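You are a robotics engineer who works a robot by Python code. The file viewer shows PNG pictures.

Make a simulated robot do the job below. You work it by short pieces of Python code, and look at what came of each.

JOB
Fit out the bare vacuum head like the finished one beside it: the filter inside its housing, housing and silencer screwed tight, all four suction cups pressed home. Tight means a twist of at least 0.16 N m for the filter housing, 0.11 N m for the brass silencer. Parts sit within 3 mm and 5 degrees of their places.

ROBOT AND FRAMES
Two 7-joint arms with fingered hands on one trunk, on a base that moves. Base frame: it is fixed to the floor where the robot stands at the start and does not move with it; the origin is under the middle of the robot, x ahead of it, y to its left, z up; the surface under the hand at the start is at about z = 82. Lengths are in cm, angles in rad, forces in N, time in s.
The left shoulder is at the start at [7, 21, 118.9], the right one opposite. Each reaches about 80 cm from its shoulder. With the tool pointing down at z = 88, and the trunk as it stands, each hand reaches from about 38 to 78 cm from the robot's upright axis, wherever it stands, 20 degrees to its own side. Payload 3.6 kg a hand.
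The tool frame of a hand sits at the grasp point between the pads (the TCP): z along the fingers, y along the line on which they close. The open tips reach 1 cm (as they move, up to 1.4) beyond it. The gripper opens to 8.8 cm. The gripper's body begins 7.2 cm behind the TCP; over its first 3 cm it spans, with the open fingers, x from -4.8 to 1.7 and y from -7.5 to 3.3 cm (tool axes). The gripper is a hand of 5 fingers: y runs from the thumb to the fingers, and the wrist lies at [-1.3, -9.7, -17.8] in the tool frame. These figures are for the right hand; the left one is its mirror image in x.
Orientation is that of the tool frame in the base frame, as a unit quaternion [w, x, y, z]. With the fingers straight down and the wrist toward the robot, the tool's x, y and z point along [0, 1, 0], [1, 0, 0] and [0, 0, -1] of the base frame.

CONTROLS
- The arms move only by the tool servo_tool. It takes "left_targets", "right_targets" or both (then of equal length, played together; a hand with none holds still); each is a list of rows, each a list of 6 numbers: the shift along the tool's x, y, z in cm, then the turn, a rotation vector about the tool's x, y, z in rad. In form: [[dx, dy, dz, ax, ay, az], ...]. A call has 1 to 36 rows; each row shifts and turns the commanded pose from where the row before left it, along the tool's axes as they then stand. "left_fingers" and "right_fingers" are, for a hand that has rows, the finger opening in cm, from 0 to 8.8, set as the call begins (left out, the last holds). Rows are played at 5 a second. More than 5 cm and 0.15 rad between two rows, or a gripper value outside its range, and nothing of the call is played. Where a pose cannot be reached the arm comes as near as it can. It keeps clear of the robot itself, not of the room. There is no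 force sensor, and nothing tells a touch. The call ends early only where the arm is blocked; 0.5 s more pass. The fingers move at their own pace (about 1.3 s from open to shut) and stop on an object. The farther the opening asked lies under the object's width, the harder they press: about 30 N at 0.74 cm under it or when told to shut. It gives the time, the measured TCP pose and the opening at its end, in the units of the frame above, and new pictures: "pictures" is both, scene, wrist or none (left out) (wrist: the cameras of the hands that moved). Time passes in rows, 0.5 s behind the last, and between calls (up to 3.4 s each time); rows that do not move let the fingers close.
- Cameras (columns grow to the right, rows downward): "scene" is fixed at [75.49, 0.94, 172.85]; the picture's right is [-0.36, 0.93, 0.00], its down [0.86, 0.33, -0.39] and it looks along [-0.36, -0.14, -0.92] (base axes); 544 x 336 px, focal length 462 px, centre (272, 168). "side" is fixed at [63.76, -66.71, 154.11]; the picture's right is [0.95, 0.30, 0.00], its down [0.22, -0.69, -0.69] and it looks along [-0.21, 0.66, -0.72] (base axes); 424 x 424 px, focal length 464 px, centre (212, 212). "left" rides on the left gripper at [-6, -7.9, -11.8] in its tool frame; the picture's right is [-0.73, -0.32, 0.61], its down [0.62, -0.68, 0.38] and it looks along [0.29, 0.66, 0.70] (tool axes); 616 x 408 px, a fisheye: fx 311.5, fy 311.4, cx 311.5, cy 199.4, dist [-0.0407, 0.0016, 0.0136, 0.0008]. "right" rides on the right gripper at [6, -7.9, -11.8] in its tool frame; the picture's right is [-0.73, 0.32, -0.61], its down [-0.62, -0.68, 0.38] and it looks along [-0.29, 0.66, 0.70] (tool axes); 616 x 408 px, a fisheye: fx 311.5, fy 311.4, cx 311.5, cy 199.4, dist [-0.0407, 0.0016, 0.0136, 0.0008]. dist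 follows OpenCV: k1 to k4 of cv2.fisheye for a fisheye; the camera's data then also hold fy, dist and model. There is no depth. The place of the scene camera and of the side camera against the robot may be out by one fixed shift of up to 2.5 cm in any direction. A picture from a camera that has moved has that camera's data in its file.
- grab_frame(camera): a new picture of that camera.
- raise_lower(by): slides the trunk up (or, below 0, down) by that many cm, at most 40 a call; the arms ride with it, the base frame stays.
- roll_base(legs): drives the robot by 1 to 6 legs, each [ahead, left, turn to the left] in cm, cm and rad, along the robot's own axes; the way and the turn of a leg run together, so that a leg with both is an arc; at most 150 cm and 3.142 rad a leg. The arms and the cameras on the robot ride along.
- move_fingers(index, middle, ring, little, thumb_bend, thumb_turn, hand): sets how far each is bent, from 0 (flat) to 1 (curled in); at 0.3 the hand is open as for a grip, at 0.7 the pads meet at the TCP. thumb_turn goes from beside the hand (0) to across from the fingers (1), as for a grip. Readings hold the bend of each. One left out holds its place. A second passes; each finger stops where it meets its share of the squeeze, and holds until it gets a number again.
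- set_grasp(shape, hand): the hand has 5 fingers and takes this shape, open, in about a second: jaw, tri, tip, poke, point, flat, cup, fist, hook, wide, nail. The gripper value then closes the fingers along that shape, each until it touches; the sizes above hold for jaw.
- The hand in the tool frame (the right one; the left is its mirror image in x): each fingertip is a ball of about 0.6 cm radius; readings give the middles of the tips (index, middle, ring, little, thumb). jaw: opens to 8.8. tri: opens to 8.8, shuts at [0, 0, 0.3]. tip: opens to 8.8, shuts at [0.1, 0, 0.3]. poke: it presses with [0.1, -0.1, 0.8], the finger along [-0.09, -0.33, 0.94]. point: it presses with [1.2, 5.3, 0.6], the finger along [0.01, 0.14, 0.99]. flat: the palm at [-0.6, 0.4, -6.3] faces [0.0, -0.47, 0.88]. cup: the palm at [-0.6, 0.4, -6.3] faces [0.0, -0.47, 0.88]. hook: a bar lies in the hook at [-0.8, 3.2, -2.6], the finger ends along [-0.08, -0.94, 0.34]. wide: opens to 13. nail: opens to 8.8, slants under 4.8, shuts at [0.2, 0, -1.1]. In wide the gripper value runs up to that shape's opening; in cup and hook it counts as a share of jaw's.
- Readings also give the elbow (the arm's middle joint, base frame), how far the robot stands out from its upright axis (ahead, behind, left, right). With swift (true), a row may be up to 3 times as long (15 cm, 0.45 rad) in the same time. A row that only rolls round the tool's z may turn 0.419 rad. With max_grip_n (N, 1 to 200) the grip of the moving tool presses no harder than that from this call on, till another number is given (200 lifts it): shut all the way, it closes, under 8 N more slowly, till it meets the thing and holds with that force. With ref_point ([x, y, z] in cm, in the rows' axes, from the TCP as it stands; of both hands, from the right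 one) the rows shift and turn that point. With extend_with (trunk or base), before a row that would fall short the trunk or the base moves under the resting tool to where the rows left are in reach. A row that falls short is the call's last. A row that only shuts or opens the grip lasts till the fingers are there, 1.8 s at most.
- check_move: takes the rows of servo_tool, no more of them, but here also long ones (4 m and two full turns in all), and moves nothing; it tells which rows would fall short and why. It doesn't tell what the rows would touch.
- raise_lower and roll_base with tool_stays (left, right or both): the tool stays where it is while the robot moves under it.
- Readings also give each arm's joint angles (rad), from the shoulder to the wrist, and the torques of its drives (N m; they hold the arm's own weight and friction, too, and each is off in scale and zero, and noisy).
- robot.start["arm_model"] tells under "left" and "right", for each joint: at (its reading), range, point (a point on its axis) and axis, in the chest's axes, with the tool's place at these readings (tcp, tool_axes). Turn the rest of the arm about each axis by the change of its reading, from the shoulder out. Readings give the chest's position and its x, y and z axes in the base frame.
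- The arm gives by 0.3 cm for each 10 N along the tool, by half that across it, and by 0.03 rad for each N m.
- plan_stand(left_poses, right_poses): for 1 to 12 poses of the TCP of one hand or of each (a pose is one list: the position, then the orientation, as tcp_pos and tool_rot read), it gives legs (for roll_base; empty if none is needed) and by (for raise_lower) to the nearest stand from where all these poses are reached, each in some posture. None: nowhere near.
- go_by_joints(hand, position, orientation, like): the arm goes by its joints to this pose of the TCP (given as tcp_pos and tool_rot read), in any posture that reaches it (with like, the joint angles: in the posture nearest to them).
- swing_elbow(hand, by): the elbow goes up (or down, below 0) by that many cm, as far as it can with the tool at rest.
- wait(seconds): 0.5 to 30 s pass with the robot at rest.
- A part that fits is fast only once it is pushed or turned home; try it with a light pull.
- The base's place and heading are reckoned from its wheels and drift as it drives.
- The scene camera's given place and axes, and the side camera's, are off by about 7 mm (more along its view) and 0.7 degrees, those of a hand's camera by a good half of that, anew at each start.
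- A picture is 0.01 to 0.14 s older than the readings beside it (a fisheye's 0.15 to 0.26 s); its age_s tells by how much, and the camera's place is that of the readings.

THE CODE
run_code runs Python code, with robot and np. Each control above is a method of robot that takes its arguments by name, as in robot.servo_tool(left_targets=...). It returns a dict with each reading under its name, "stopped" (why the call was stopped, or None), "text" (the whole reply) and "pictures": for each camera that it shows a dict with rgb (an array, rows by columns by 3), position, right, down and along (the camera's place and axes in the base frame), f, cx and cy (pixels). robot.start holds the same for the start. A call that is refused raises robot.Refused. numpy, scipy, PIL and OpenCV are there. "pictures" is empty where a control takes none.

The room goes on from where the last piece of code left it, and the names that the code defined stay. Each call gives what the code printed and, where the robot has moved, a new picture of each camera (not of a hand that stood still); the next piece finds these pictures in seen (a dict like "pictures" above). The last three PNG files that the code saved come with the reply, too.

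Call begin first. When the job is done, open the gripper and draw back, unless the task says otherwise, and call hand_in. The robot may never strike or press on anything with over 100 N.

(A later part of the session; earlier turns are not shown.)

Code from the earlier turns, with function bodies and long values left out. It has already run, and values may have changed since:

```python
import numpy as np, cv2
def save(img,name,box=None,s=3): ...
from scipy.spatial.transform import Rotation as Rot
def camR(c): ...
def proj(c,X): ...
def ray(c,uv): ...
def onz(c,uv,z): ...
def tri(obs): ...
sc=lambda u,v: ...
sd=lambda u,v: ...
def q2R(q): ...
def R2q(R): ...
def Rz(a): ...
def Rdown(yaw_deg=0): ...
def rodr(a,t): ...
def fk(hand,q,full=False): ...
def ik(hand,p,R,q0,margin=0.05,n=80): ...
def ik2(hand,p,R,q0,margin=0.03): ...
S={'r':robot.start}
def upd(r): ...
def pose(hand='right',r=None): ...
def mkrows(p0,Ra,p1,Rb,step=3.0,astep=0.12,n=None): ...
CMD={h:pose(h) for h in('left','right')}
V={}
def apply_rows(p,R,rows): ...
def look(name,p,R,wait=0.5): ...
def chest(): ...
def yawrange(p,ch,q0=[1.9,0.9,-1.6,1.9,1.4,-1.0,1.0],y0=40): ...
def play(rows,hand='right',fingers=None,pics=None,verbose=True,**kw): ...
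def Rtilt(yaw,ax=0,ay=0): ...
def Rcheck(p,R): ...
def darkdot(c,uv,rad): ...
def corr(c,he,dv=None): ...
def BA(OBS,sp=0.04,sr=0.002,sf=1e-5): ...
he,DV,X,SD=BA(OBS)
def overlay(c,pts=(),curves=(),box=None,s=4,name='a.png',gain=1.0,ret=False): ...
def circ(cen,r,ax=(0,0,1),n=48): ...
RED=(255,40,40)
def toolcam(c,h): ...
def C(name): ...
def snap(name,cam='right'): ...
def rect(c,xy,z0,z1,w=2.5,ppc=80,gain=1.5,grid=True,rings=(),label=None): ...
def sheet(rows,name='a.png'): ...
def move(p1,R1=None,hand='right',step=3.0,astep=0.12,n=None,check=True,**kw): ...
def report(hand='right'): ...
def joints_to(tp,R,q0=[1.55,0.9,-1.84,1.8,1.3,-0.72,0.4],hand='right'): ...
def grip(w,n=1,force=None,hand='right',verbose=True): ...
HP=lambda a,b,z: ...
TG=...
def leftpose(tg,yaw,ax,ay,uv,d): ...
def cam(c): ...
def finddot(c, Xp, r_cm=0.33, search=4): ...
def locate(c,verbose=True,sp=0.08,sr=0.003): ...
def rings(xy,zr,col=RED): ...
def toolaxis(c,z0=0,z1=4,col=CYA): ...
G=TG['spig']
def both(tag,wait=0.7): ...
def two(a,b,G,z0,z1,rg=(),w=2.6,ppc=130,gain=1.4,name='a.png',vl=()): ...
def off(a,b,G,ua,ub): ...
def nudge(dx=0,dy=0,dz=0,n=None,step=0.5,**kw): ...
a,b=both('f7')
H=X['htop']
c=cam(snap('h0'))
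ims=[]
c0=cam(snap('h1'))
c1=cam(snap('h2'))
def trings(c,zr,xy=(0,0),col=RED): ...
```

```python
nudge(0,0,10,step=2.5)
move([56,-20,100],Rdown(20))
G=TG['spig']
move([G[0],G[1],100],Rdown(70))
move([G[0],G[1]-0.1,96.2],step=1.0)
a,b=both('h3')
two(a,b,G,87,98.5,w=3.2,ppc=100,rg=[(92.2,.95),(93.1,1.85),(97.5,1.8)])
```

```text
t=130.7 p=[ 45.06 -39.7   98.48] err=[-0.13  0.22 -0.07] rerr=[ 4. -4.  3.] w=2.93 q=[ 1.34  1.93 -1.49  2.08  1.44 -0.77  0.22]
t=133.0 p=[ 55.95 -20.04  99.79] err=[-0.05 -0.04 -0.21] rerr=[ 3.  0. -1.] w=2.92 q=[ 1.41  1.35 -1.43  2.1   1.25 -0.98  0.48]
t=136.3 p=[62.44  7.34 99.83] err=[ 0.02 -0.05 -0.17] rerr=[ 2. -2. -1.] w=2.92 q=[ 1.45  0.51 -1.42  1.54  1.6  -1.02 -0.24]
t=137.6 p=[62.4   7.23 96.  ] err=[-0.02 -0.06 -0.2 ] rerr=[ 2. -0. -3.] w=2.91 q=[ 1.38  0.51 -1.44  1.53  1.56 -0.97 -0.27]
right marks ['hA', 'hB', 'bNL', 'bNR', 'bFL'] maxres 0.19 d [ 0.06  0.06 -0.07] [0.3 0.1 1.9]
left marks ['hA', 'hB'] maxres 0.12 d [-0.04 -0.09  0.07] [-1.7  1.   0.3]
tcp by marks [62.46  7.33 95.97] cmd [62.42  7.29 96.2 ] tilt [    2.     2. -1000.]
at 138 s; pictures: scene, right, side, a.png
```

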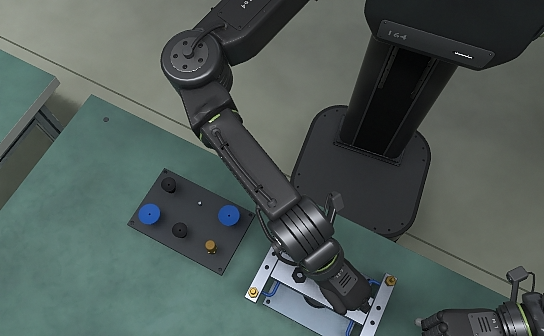

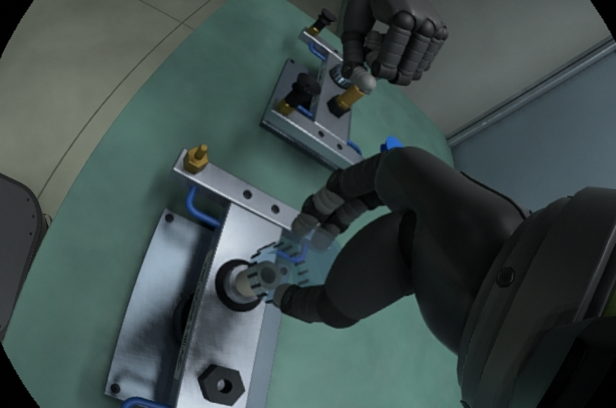

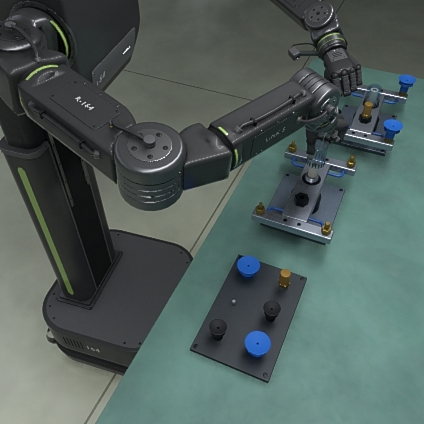

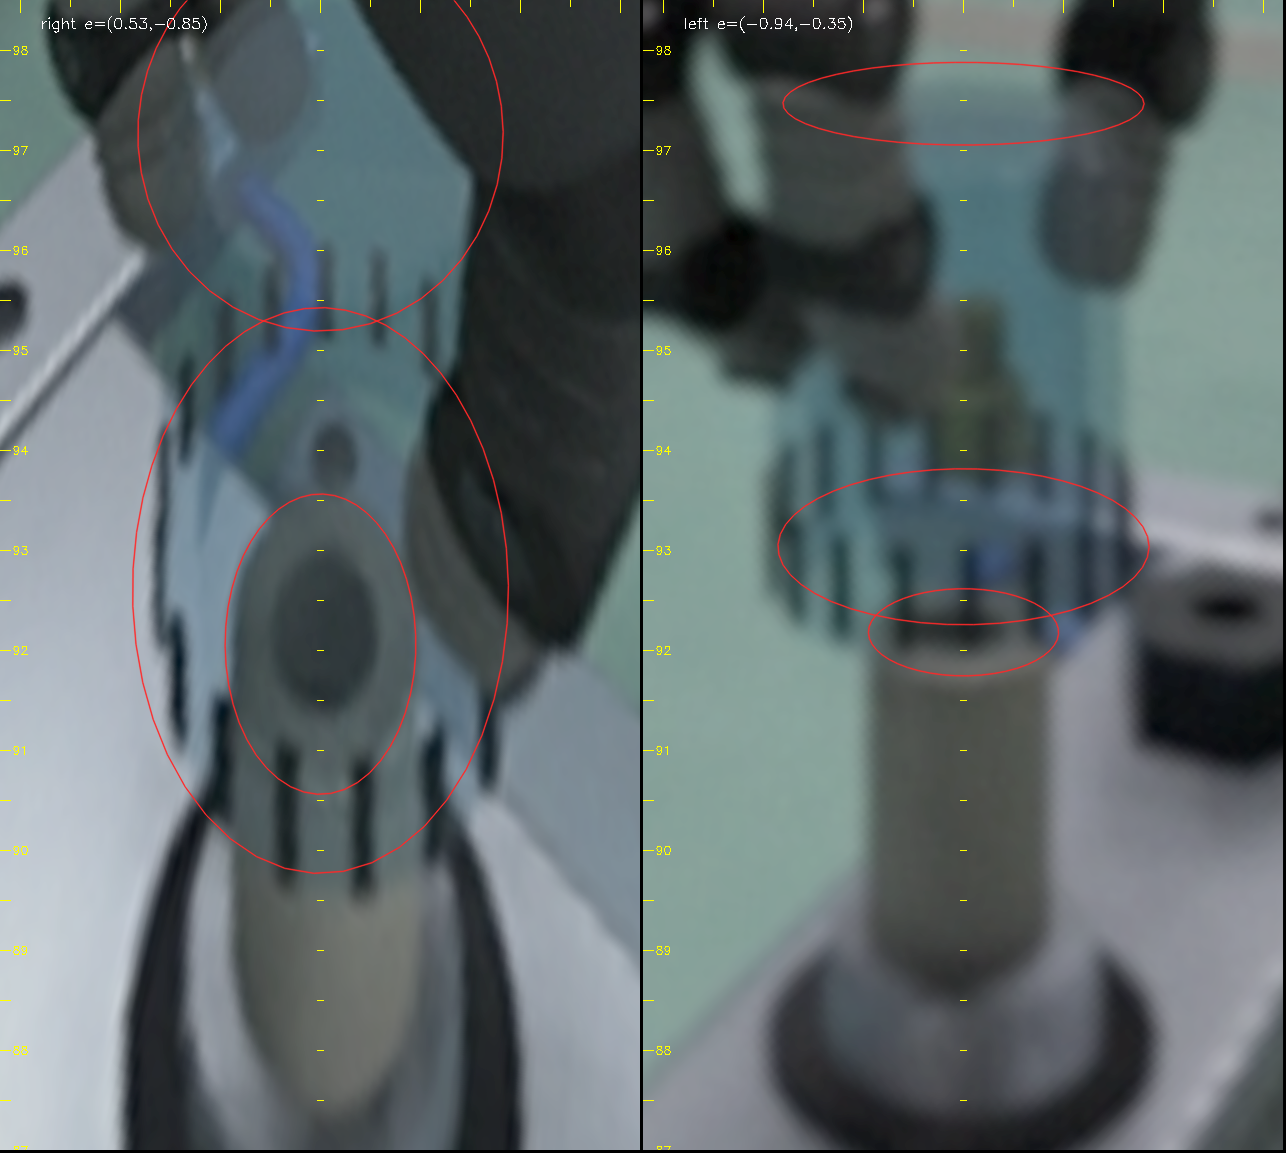

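```python
from scipy.ndimage import map_coordinates as mc
from scipy.optimize import minimize
def ridge(c):
    g=np.log(c['rgb'].astype(np.float32).mean(2)+8); s=0.7 if c['cam']=='right' else 0.6
    return np.clip(cv2.GaussianBlur(g,(0,0),2.0)-cv2.GaussianBlur(g,(0,0),s),-0.2,0.25)
RB={'r':1.81,'z0':0.1,'z1':0.9}
def ribpts(x,r=None,zs=None,dph=0):
    r=r or RB['r']; zs=np.linspace(RB['z0'],RB['z1'],6) if zs is None else zs
    ph=np.radians(x[5]+dph+20*np.arange(18)); Rr=Rot.from_rotvec([x[3],x[4],0]).as_matrix()
    L=np.array([[r*np.cos(p_),r*np.sin(p_),z] for p_ in ph for z in zs]); return L@Rr.T+x[:3]
def fitribs(cs,x0,free_r=False,wts=(1,0.7),tiltprior=0.06,verbose=True):
    RI=[ridge(c) for c in cs]
    def cost(x,r=None):
        s=0
        for c,ri,w in zip(cs,RI,wts):
            def smp(**k):
                uv=proj(c,ribpts(x,r,**k)); return mc(ri,[uv[:,1],uv[:,0]],order=1).mean()
            s-=w*(smp()-0.5*smp(dph=10)-0.25*smp(zs=np.array([RB['z0']-0.3,RB['z1']+0.3])))
        return s+0.002*((x[3]/tiltprior)**2+(x[4]/tiltprior)**2)
    sc_=np.array([.1,.1,.15,.02,.02,3]); best=[]
    for ph in(0,5,10,15):
        x1=np.r_[x0[:5],ph]
        r_=minimize(lambda d:cost(x1+d*sc_),np.zeros(6),method='Nelder-Mead',options=dict(initial_simplex=np.vstack([np.zeros(6),np.eye(6)]),xatol=.02,fatol=1e-5,maxfev=500))
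        best.append((r_.fun,x1+r_.x*sc_))
    f,x=min(best,key=lambda t:t[0]); x[5]%=20
    if free_r: print([(r,round(cost(x,r),4)) for r in(1.75,1.78,1.81,1.84,1.87)])
    if verbose: print('rim off',x[:2]-G[:2],'z %.2f'%x[2],'tilt deg',np.degrees(x[3:5]),'phase %.1f'%x[5],'score %.4f'%f)
    return x
def ribcurves(x):
    Pn=ribpts(x,zs=np.array([RB['z0'],RB['z1']])).reshape(18,2,3); return [(p_,RED) for p_ in Pn]
o=off(a,b,G,0.21,-0.11); print(o)
xh=fitribs([a,b],np.r_[G[:2]+o,92.8,0,0],free_r=True)
two(a,b,G,88.5,97,w=2.6,ppc=120,rg=ribcurves(xh))
```

```text
[ 0.17 -0.14]
[(1.75, np.float64(-0.2574)), (1.78, np.float64(-0.3029)), (1.81, np.float64(-0.3218)), (1.84, np.float64(-0.3161)), (1.87, np.float64(-0.2878))]
rim off [ 0.18 -0.11] z 92.69 tilt deg [0.53 1.18] phase 16.9 score -0.3218
at 138 s; pictures: a.png
```

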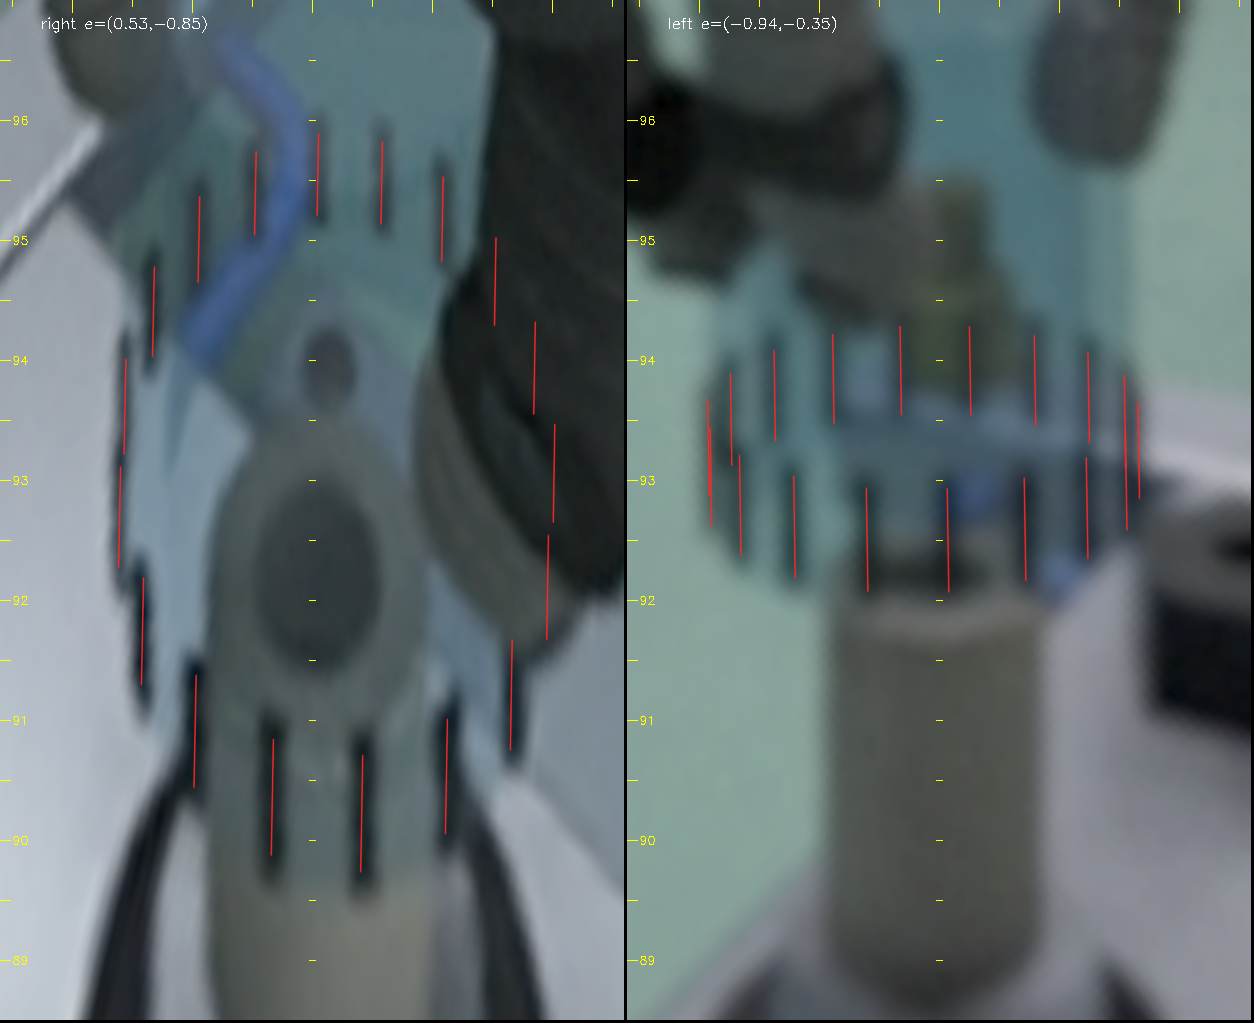

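```python
RB.update(r=1.82,z0=0.05,z1=0.95)
nudge(-0.18,0.11,0); nudge(0,0,-3.05,step=0.4)
a,b=both('h4')
xh=fitribs([a,b],np.r_[G[:2],89.65,0,0])
two(a,b,G,86,95,w=2.6,ppc=110,rg=ribcurves(xh))
print(S['r']['right_joint torques'])
```

```text
t=138.9 p=[62.28  7.4  95.94] err=[ 0.04  0.   -0.26] rerr=[ 2. -0. -3.] w=2.91 q=[ 1.38  0.51 -1.44  1.53  1.56 -0.97 -0.26]
t=141.0 p=[62.31  7.41 92.95] err=[ 0.07  0.01 -0.2 ] rerr=[ 2. -0. -3.] w=2.91 q=[ 1.33  0.51 -1.46  1.51  1.52 -0.92 -0.28]
right marks ['hA', 'hB', 'bNL', 'bNR'] maxres 0.05 d [-0.01 -0.02 -0.04] [-0.5 -0.2  0.6]
left marks ['hA', 'hB'] maxres 0.11 d [-0.04 -0.1   0.07] [-1.8  1.   0.3]
tcp by marks [62.31  7.48 92.9 ] cmd [62.24  7.4  93.15] tilt [    2.     0. -1000.]
rim off [0.06 0.  ] z 89.69 tilt deg [-0.46 -0.65] phase 15.9 score -0.2251
[9.91, -0.34, 5.96, 1.39, 0.11, 0.37, 0.11]
at 142 s; pictures: scene, right, side, a.png
```

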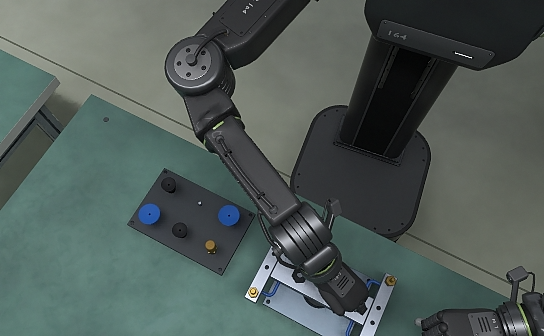

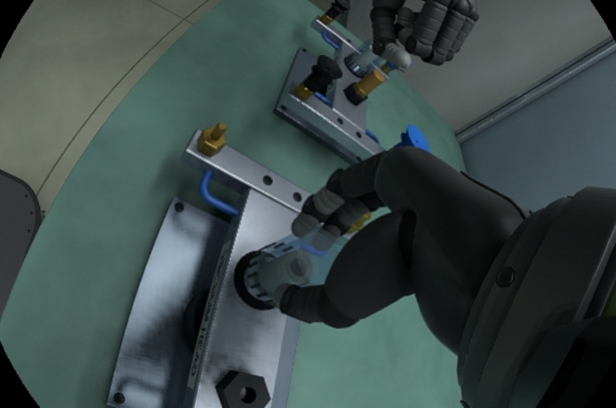

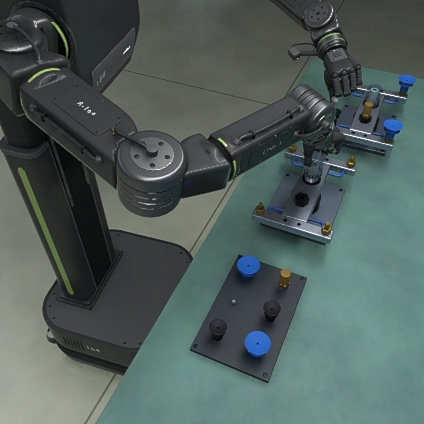

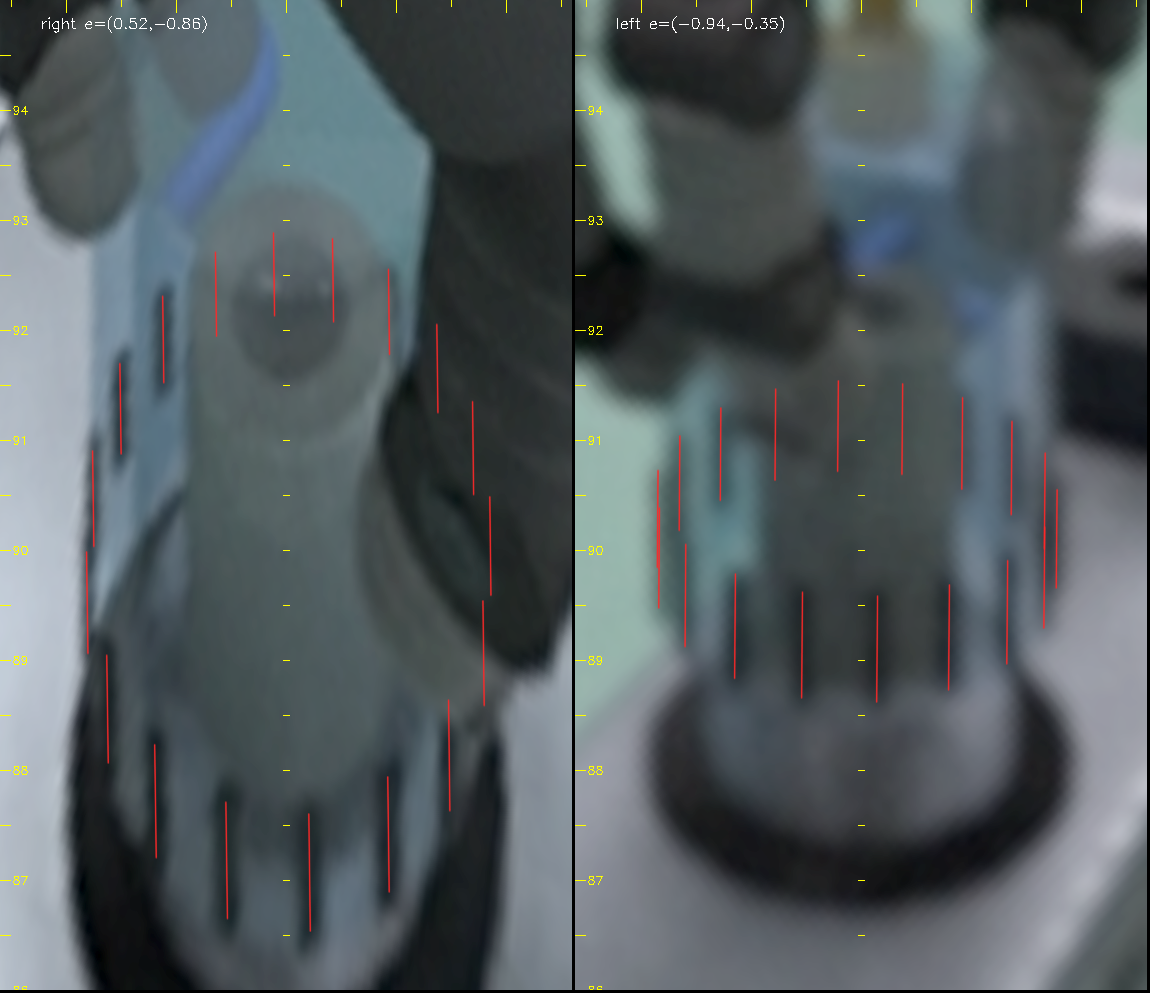

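```python
def tq(): return np.array(S['r']['right_joint torques'])
def line(tag=''):
    p,R=pose(); pc,Rc=CMD['right']; r=S['r']
    print(f"{tag} zc={pc[2]:.2f} err={p-pc} rerr={(Rot.from_matrix(R@Rc.T).as_rotvec()*1000).round(0)} w={r['right_width']} tq={tq()} tipz={np.array(r['right_fingertips'])[[0,1,4],2]}")
nudge(-0.05,0,0,verbose=False); line()
for i in range(5):
    nudge(0,0,-0.2,n=2,verbose=False); line()
a,b=both('h5')
xh=fitribs([a,b],np.r_[G[:2],88.8,0,0])
two(a,b,G,85.5,94,w=2.6,ppc=100,rg=ribcurves(xh))
```

```text
zc=93.15 err=[ 0.08  0.03 -0.23] rerr=[ 2. -0. -3.] w=2.91 tq=[ 9.87 -0.02  6.12  1.57  0.01  0.42  0.13] tipz=[0.31 0.36 0.23]
 zc=92.95 err=[-0.05  0.13 -0.01] rerr=[ 2. -0. -3.] w=2.91 tq=[9.27 0.26 5.71 1.29 0.02 0.41 0.1 ] tipz=[0.31 0.36 0.23]
 zc=92.75 err=[ 0.03  0.02 -0.15] rerr=[ 2. -0. -3.] w=2.91 tq=[ 9.35 -0.75  5.75  0.98  0.06  0.41  0.05] tipz=[0.31 0.36 0.23]
 zc=92.55 err=[ 0.03  0.04 -0.2 ] rerr=[ 2. -0. -3.] w=2.92 tq=[ 9.44 -0.55  5.67  1.12  0.06  0.43  0.07] tipz=[0.28 0.31 0.23]
 zc=92.35 err=[-0.08  0.04 -0.14] rerr=[ 2. -0. -3.] w=2.92 tq=[ 9.66 -0.43  6.22  1.07 -0.11  0.56  0.02] tipz=[0.28 0.31 0.23]
 zc=92.15 err=[0.03 0.08 0.08] rerr=[ 2. -2. -3.] w=2.94 tq=[ 8.18  0.5   4.16  0.98 -0.22  0.08  0.04] tipz=[0.28 0.31 0.23]
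right marks ['hA', 'hB', 'bNL'] maxres 0.13 d [-0.   -0.   -0.05] [-0.3 -0.4 -0.3]
left marks ['hA', 'hB'] maxres 0.07 d [-0.04 -0.1   0.07] [-1.8  0.8  0.1]
tcp by marks [62.2   7.45 92.23] cmd [62.19  7.4  92.15] tilt [    5.     2. -1000.]
rim off [ 0.04 -0.  ] z 89.08 tilt deg [-1.04 -3.11] phase 17.0 score -0.2083
at 146 s; pictures: scene, right, side, a.png
```

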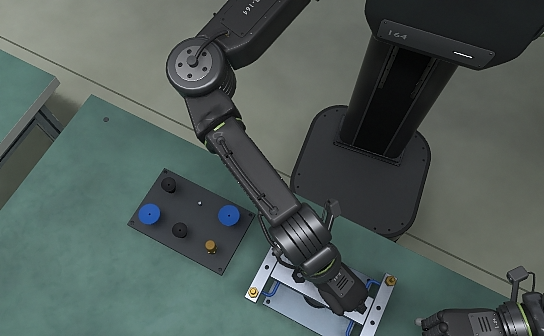

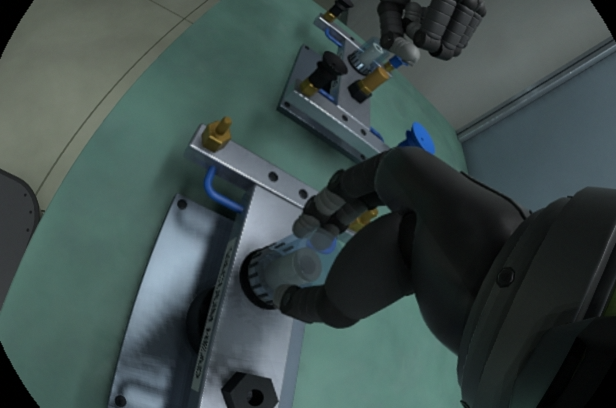

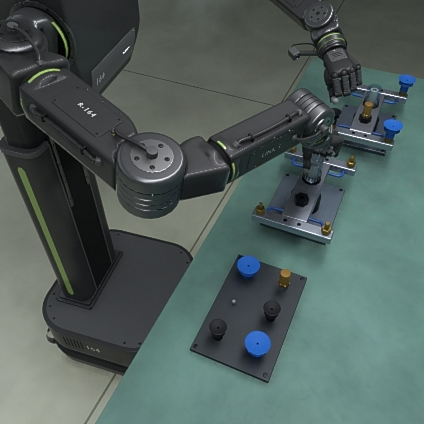

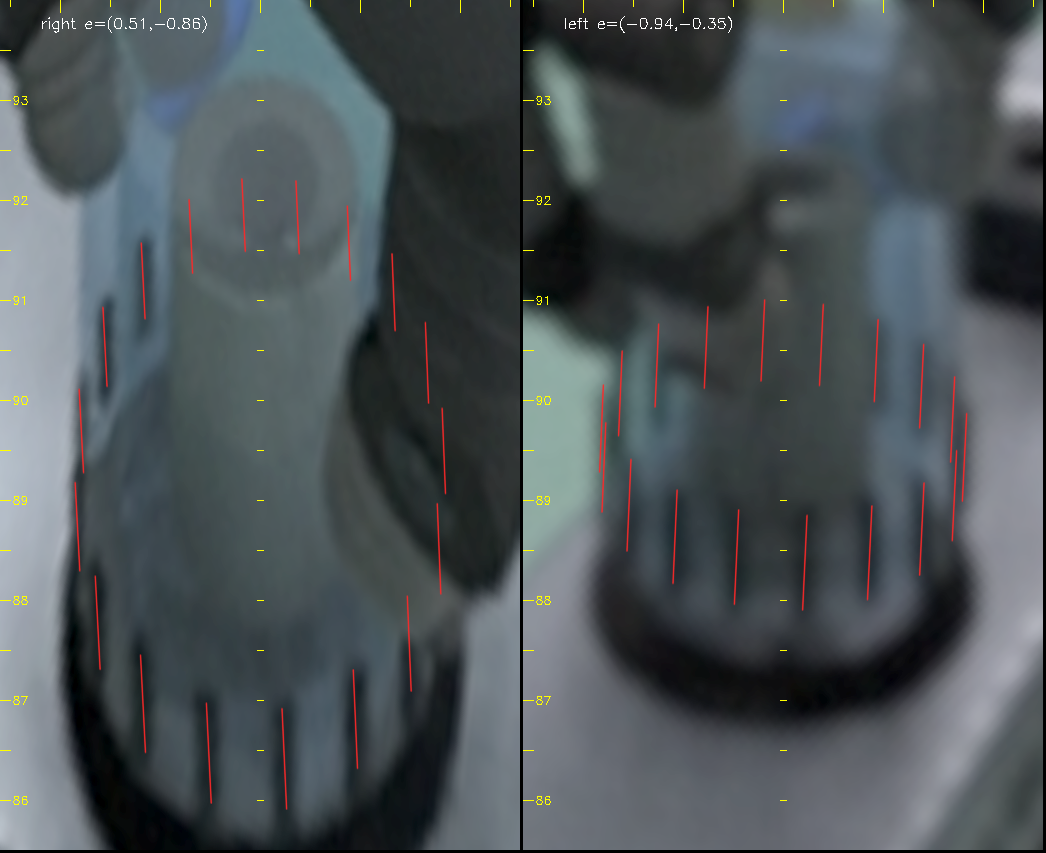

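```python
sheet([[overlay(V[k],box=(230,200,360,320),s=5,gain=1.7,ret=True) for k in('h2','h3R')],[overlay(V[k],box=(230,200,360,320),s=5,gain=1.7,ret=True) for k in('h4R','h5R')]])
xh=fitribs([a,b],np.r_[G[:2],89.0,0,0],tiltprior=0.015)
Gs=G; G=np.r_[X['ffilter'][:2],0]
xf=fitribs([C('F1'),C('H3')],np.r_[G[:2],88.25,0,0],tiltprior=0.01); G=Gs
```

```text
rim off [ 0.02 -0.  ] z 89.04 tilt deg [-0.35 -0.7 ] phase 16.8 score -0.2025
rim off [0.01 0.05] z 88.07 tilt deg [-0.07  0.1 ] phase 3.7 score -0.1059
at 146 s; pictures: a.png
```

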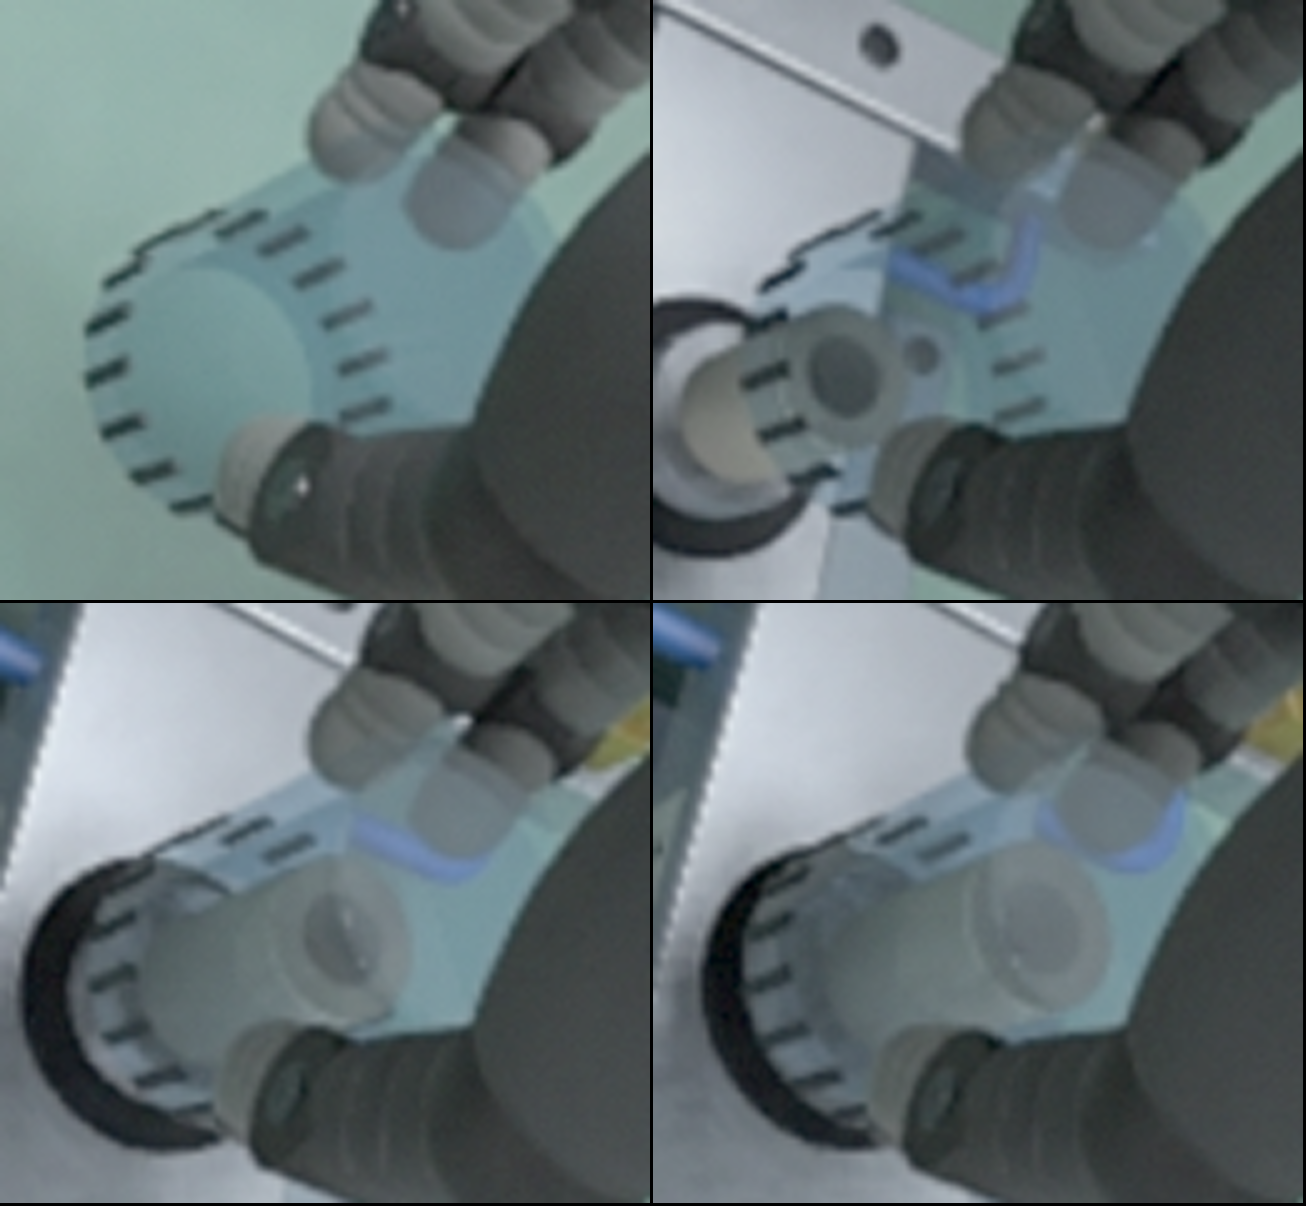

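```python
def yaw_now(): R=CMD['right'][1]; return np.degrees(np.arctan2(R[1,1],R[0,1]))
def turnrows(deg,cen,dz=0,astep=0.1):
    p,R=CMD['right']; n=int(np.ceil(abs(np.radians(deg))/astep)); rows=[]; cen=np.r_[cen[:2],0]; pa,Ra=p,R
    for i in range(1,n+1):
        M=Rz(np.radians(deg)*i/n); pb=cen+M@(p-cen)+[0,0,dz*i/n]; Rb=M@R
        rows+=mkrows(pa,Ra,pb,Rb,n=1); pa,Ra=pb,Rb
    return rows
def turn(deg,cen,dz=0,astep=0.1,check=True,**kw):
    rows=turnrows(deg,cen,dz,astep)
    if check:
        t=robot.check_move(right_targets=rows[:36])['text'].split('\n')[0]
        if not t.startswith('every'): raise RuntimeError('check: '+t)
    play(rows,verbose=False,**kw); line('yaw %.0f'%yaw_now())
cen=G[:2]-[0.03,0.05]
turn(-35,cen,dz=-0.03); turn(-35,cen,dz=-0.03)
a,b=both('h6')
xh=fitribs([a,b],np.r_[G[:2],88.95,0,0],tiltprior=0.02)
two(a,b,G,85.5,94,w=2.6,ppc=100,rg=ribcurves(xh))
```

```text
yaw 35 zc=92.12 err=[-0.03  0.03  0.06] rerr=[ 4. -2.  1.] w=2.95 tq=[ 7.74  0.36  4.53  1.1  -0.19 -0.11  0.05] tipz=[0.28 0.28 0.23]
yaw -0 zc=92.09 err=[0.01 0.19 0.04] rerr=[-1. -4.  1.] w=2.95 tq=[ 8.75 -0.52  3.97  0.41 -0.29 -0.1   0.1 ] tipz=[0.28 0.28 0.23]
right marks ['hA', 'hB', 'hC', 'hD', 'bNL', 'bFL'] maxres 0.2 d [ 0.09 -0.06 -0.  ] [-2.7  1.  -0. ]
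left marks ['hA', 'hB'] maxres 0.13 d [-0.05 -0.1   0.08] [-1.8  1.   0.3]
tcp by marks [62.44  7.67 92.1 ] cmd [62.38  7.55 92.09] tilt [    4.    -5. -1000.]
rim off [-0.02  0.04] z 88.99 tilt deg [-0.83 -0.61] phase 7.8 score -0.2216
at 151 s; pictures: scene, right, side, a.png
```

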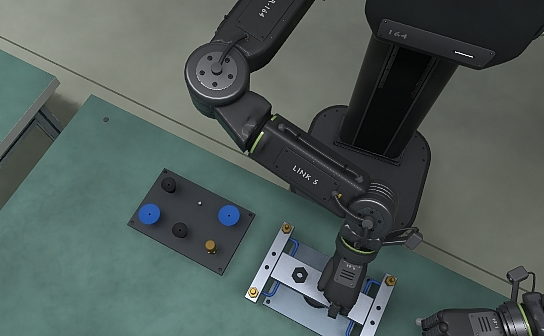

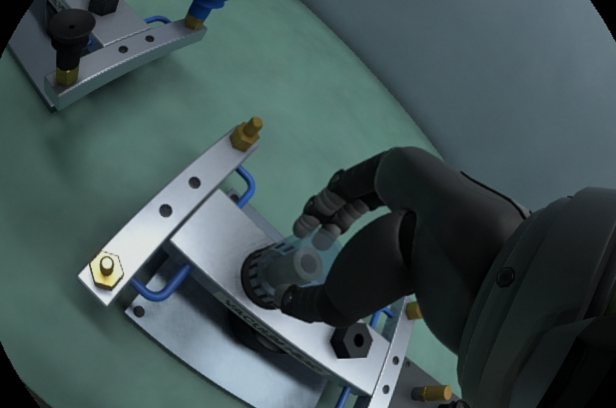

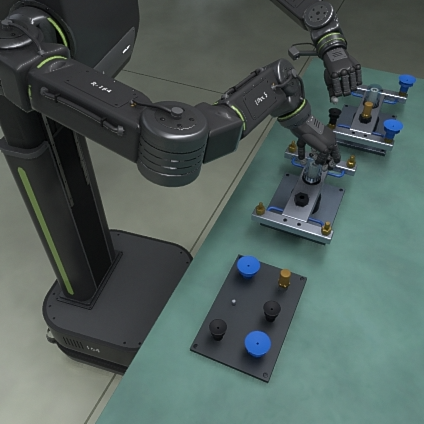

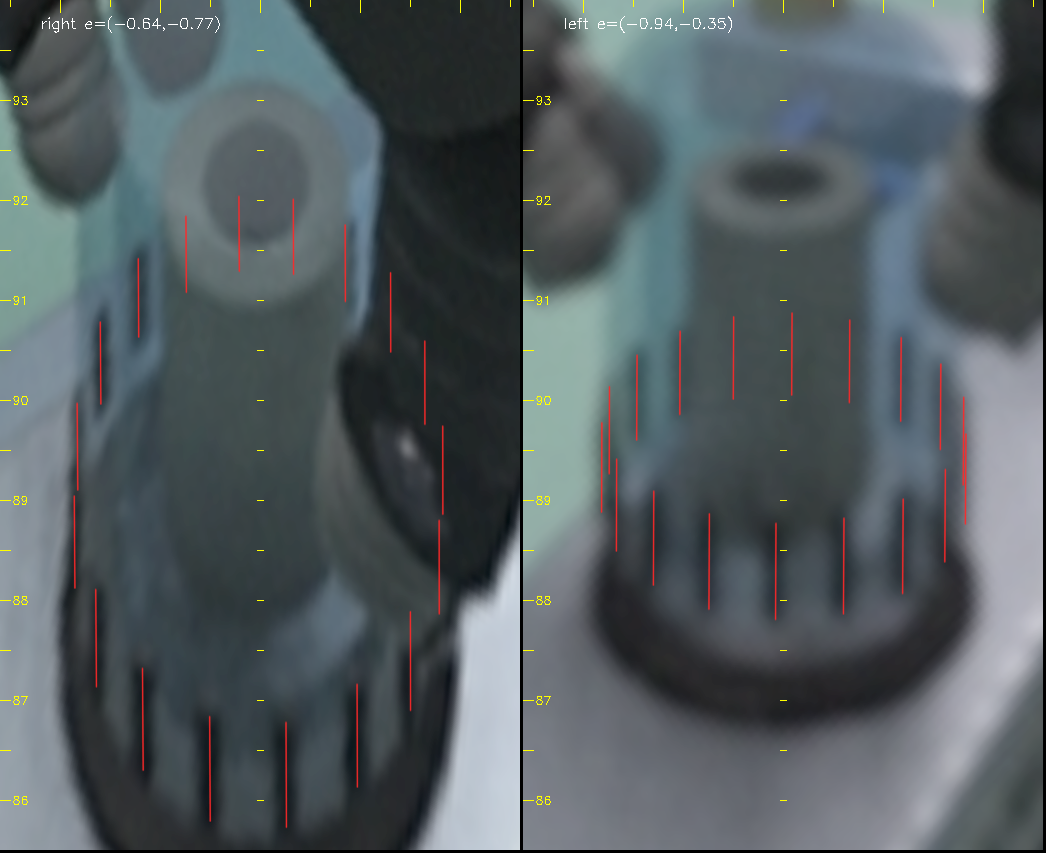

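```python
cen=G[:2]-[0.03,0.08]
def backswing(cen,zc,y0,wopen):
    grip(wopen,verbose=False)
    move([cen[0],cen[1],zc],verbose=False,step=0.5)
    rows=turnrows(y0-yaw_now(),cen,0,astep=0.2); 
    t=robot.check_move(right_targets=rows)['text'].split('\n')[0]
    if not t.startswith('every'): raise RuntimeError('check: '+t)
    play(rows,verbose=False); line('back')
def hstroke(zc,y0=90,y1=0,force=12,pre=0.12,dz=-0.07,tag='h'):
    global xh,a,b
    backswing(cen,zc,y0,5.2)
    grip(0,force=force,verbose=False); line('grip')
    nudge(0,0,-pre,verbose=False)
    turn(y1-y0,cen,dz=dz)
    upd(robot.wait(seconds=0.5)); a=locate(snap(tag+'R'),False); b=locate(snap(tag+'L','left'),False)
    xh=fitribs([a,b],np.r_[G[:2],xh[2]-0.05,0,0],tiltprior=0.01)
nudge(0,0,0.15,verbose=False); line()
for i in range(3): hstroke(92.1-0.07*i,tag='h7%d'%i)
two(a,b,G,85.5,94,w=2.6,ppc=100,rg=ribcurves(xh))
```

```text
zc=92.24 err=[ 0.   0.2 -0.1] rerr=[-3. -3.  1.] w=2.95 tq=[ 8.32 -0.73  4.3   1.17  0.02  0.02  0.13] tipz=[0.28 0.28 0.23]
back zc=92.10 err=[ 0.03  0.06 -0.22] rerr=[2. 0. 4.] w=5.12 tq=[10.12 -0.58  5.65  0.56  0.25  0.2   0.06] tipz=[0.36 0.28 0.23]
grip zc=92.10 err=[ 0.02  0.04 -0.24] rerr=[0. 0. 2.] w=2.93 tq=[10.93 -0.53  5.87  0.43  0.19  0.35  0.08] tipz=[0.29 0.25 0.19]
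yaw -0 zc=91.91 err=[-0.04  0.12  0.  ] rerr=[-1.  1.  3.] w=2.95 tq=[ 9.05 -0.95  5.89  0.32 -0.34  0.2   0.17] tipz=[0.28 0.25 0.19]
rim off [-0.01  0.03] z 88.92 tilt deg [-0.31 -0.17] phase 19.1 score -0.2198
back zc=92.03 err=[ 0.01  0.1  -0.16] rerr=[2. 6. 2.] w=5.2 tq=[ 9.95 -0.57  5.65  0.69  0.21  0.21  0.06] tipz=[0.26 0.37 0.31]
grip zc=92.03 err=[ 0.03  0.12 -0.13] rerr=[-0.  4. -0.] w=2.65 tq=[10.8  -0.74  5.41  0.8   0.16  0.29  0.08] tipz=[0.24 0.27 0.26]
yaw -0 zc=91.84 err=[0.12 0.03 0.07] rerr=[ 3.  3. -3.] w=2.8 tq=[ 7.94 -0.73  4.18  0.78  0.2  -0.16  0.07] tipz=[0.33 0.37 0.26]
rim off [-0.03  0.03] z 88.90 tilt deg [-0.36 -0.26] phase 10.1 score -0.2206
back zc=91.96 err=[0.02 0.1  0.01] rerr=[ 2.  6. -2.] w=5.29 tq=[ 9.96 -0.72  5.63  0.46  0.26  0.19  0.05] tipz=[0.27 0.25 0.31]
grip zc=91.96 err=[ 0.02  0.09 -0.02] rerr=[-0.  4. -4.] w=2.8 tq=[10.37 -0.22  5.79  0.43  0.25  0.26  0.03] tipz=[0.41 0.3  0.17]
yaw 0 zc=91.77 err=[0.08 0.06 0.23] rerr=[ 1. -4. -4.] w=2.72 tq=[ 9.31 -1.39  5.58  0.78  0.06  0.25  0.15] tipz=[0.41 0.3  0.17]
rim off [-0.01  0.02] z 88.82 tilt deg [-0.38 -0.27] phase 2.8 score -0.2138
at 186 s; pictures: scene, right, side, a.png
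```

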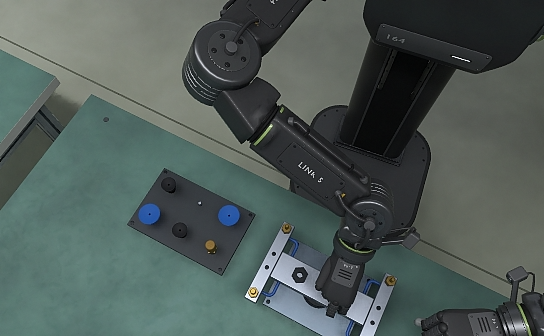

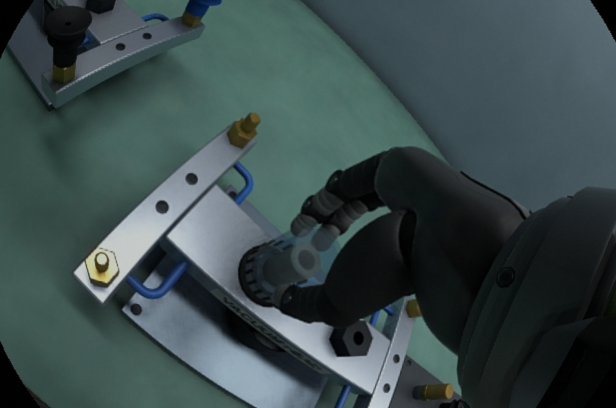

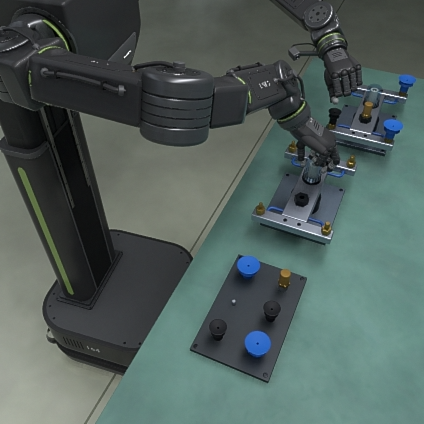

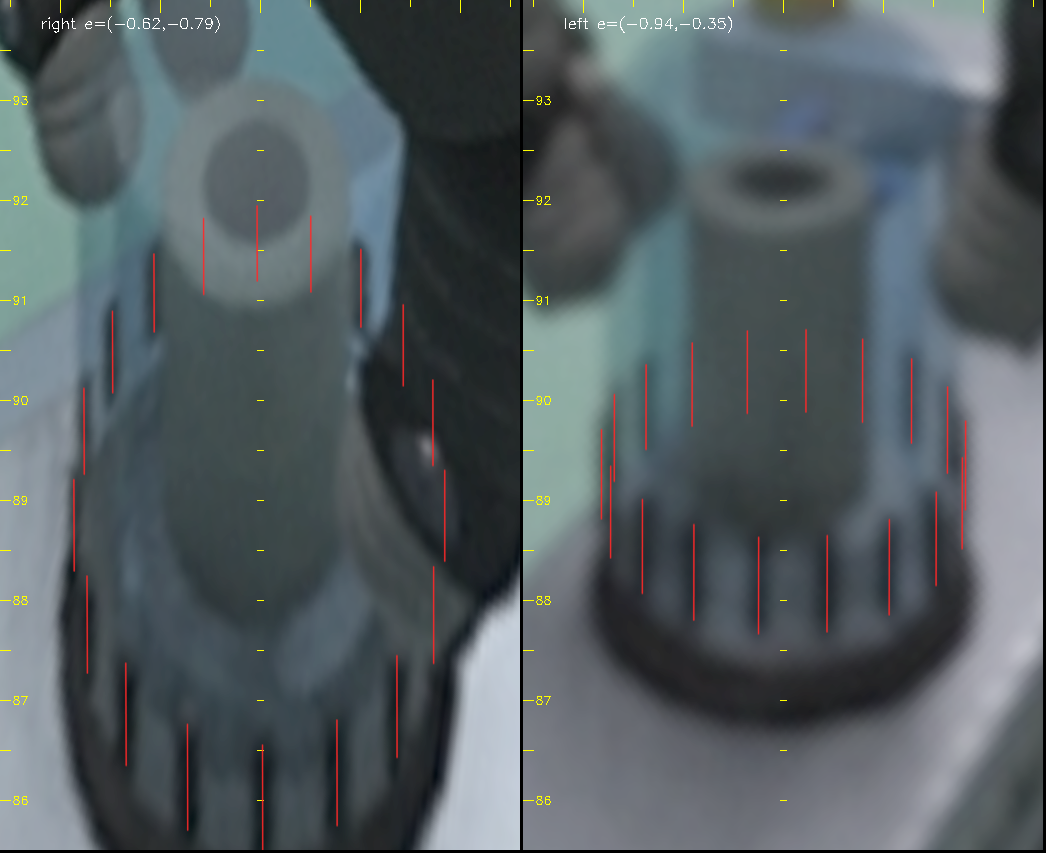

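```python
LOG=[]
def hstroke(zc,y0=90,y1=0,force=8,pre=0.0,dz=-0.06,tag='h'):
    global xh,a,b
    ph0=xh[5]
    grip(5.2,verbose=False); move([cen[0],cen[1],zc],verbose=False,step=0.5)
    rows=turnrows(y0-yaw_now(),cen,0,astep=0.2)
    t=robot.check_move(right_targets=rows)['text'].split('\n')[0]
    if not t.startswith('every'): raise RuntimeError('check: '+t)
    play(rows,verbose=False)
    grip(3.9,verbose=False); grip(0,force=force,verbose=False)
    if pre: nudge(0,0,-pre,verbose=False)
    turn(y1-y0,cen,dz=dz); LOG.append((yaw_now(),np.array(S['r']['right_joint angles']),tq()))
    upd(robot.wait(seconds=0.5)); a=locate(snap(tag+'R'),False); b=locate(snap(tag+'L','left'),False)
    xh=fitribs([a,b],np.r_[G[:2],xh[2]-0.05,0,0],tiltprior=0.01)
    slip=(xh[5]-ph0-(y1-y0)+10)%20-10; print('   slip mod 20: %.1f'%slip,'q',LOG[-1][1]); return slip
for i in range(6):
    s_=hstroke(xh[2]+3.05,tag='h8')
    if abs(s_)>5.5: break
two(a,b,G,85.5,94,w=2.6,ppc=100,rg=ribcurves(xh))
```

```text
yaw 0 zc=91.81 err=[ 0.04 -0.09  0.22] rerr=[ 1.  4. -1.] w=3.03 tq=[ 9.11 -1.19  5.7   0.24 -0.15  0.15  0.15] tipz=[0.31 0.3  0.15]
rim off [-0.02  0.04] z 88.79 tilt deg [-0.33 -0.22] phase 14.0 score -0.2135
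   slip mod 20: 1.2 q [ 1.75  0.3  -2.03  1.72  0.97 -1.11  1.68]
yaw 0 zc=91.78 err=[0.03 0.05 0.22] rerr=[ 3. -6. -8.] w=2.88 tq=[ 9.39 -0.71  5.29  0.19 -0.38  0.    0.13] tipz=[0.32 0.3  0.25]
rim off [-0.02  0.03] z 88.72 tilt deg [-0.3  -0.27] phase 6.6 score -0.2116
   slip mod 20: 2.6 q [ 1.77  0.29 -2.06  1.72  0.98 -1.09  1.71]
yaw 0 zc=91.71 err=[-0.01 -0.02  0.21] rerr=[ 4.  1. -8.] w=2.91 tq=[ 9.31 -1.27  5.84  0.26 -0.13  0.36  0.17] tipz=[0.42 0.28 0.21]
rim off [-0.03  0.05] z 88.72 tilt deg [-0.37 -0.23] phase 18.7 score -0.2169
   slip mod 20: 2.1 q [ 1.78  0.29 -2.08  1.72  0.98 -1.08  1.71]
yaw -0 zc=91.71 err=[0.02 0.01 0.36] rerr=[ 3.  0. -8.] w=2.89 tq=[ 9.02 -1.27  5.75  0.05 -0.1   0.21  0.17] tipz=[0.4  0.34 0.21]
rim off [-0.03  0.04] z 88.65 tilt deg [-0.26 -0.21] phase 10.3 score -0.2073
   slip mod 20: 1.6 q [ 1.79  0.28 -2.09  1.72  1.   -1.07  1.72]
yaw -0 zc=91.64 err=[0.04 0.08 0.44] rerr=[  4.  -1. -11.] w=2.8 tq=[ 9.66 -0.93  6.41 -0.52 -0.49  0.27  0.14] tipz=[0.36 0.35 0.31]
rim off [-0.01  0.02] z 88.56 tilt deg [-0.36 -0.19] phase 0.9 score -0.2073
   slip mod 20: 0.7 q [ 1.76  0.3  -2.05  1.72  0.97 -1.1   1.7 ]
yaw -0 zc=91.55 err=[0.08 0.   0.36] rerr=[ -1.  -4. -14.] w=2.95 tq=[ 9.48 -1.46  6.05  0.15 -0.21  0.37  0.2 ] tipz=[0.36 0.29 0.18]
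rim off [-0.02  0.04] z 88.51 tilt deg [-0.32 -0.32] phase 11.5 score -0.2076
   slip mod 20: 0.6 q [ 1.77  0.29 -2.06  1.72  0.98 -1.09  1.71]
at 252 s; pictures: scene, side, a.png
```

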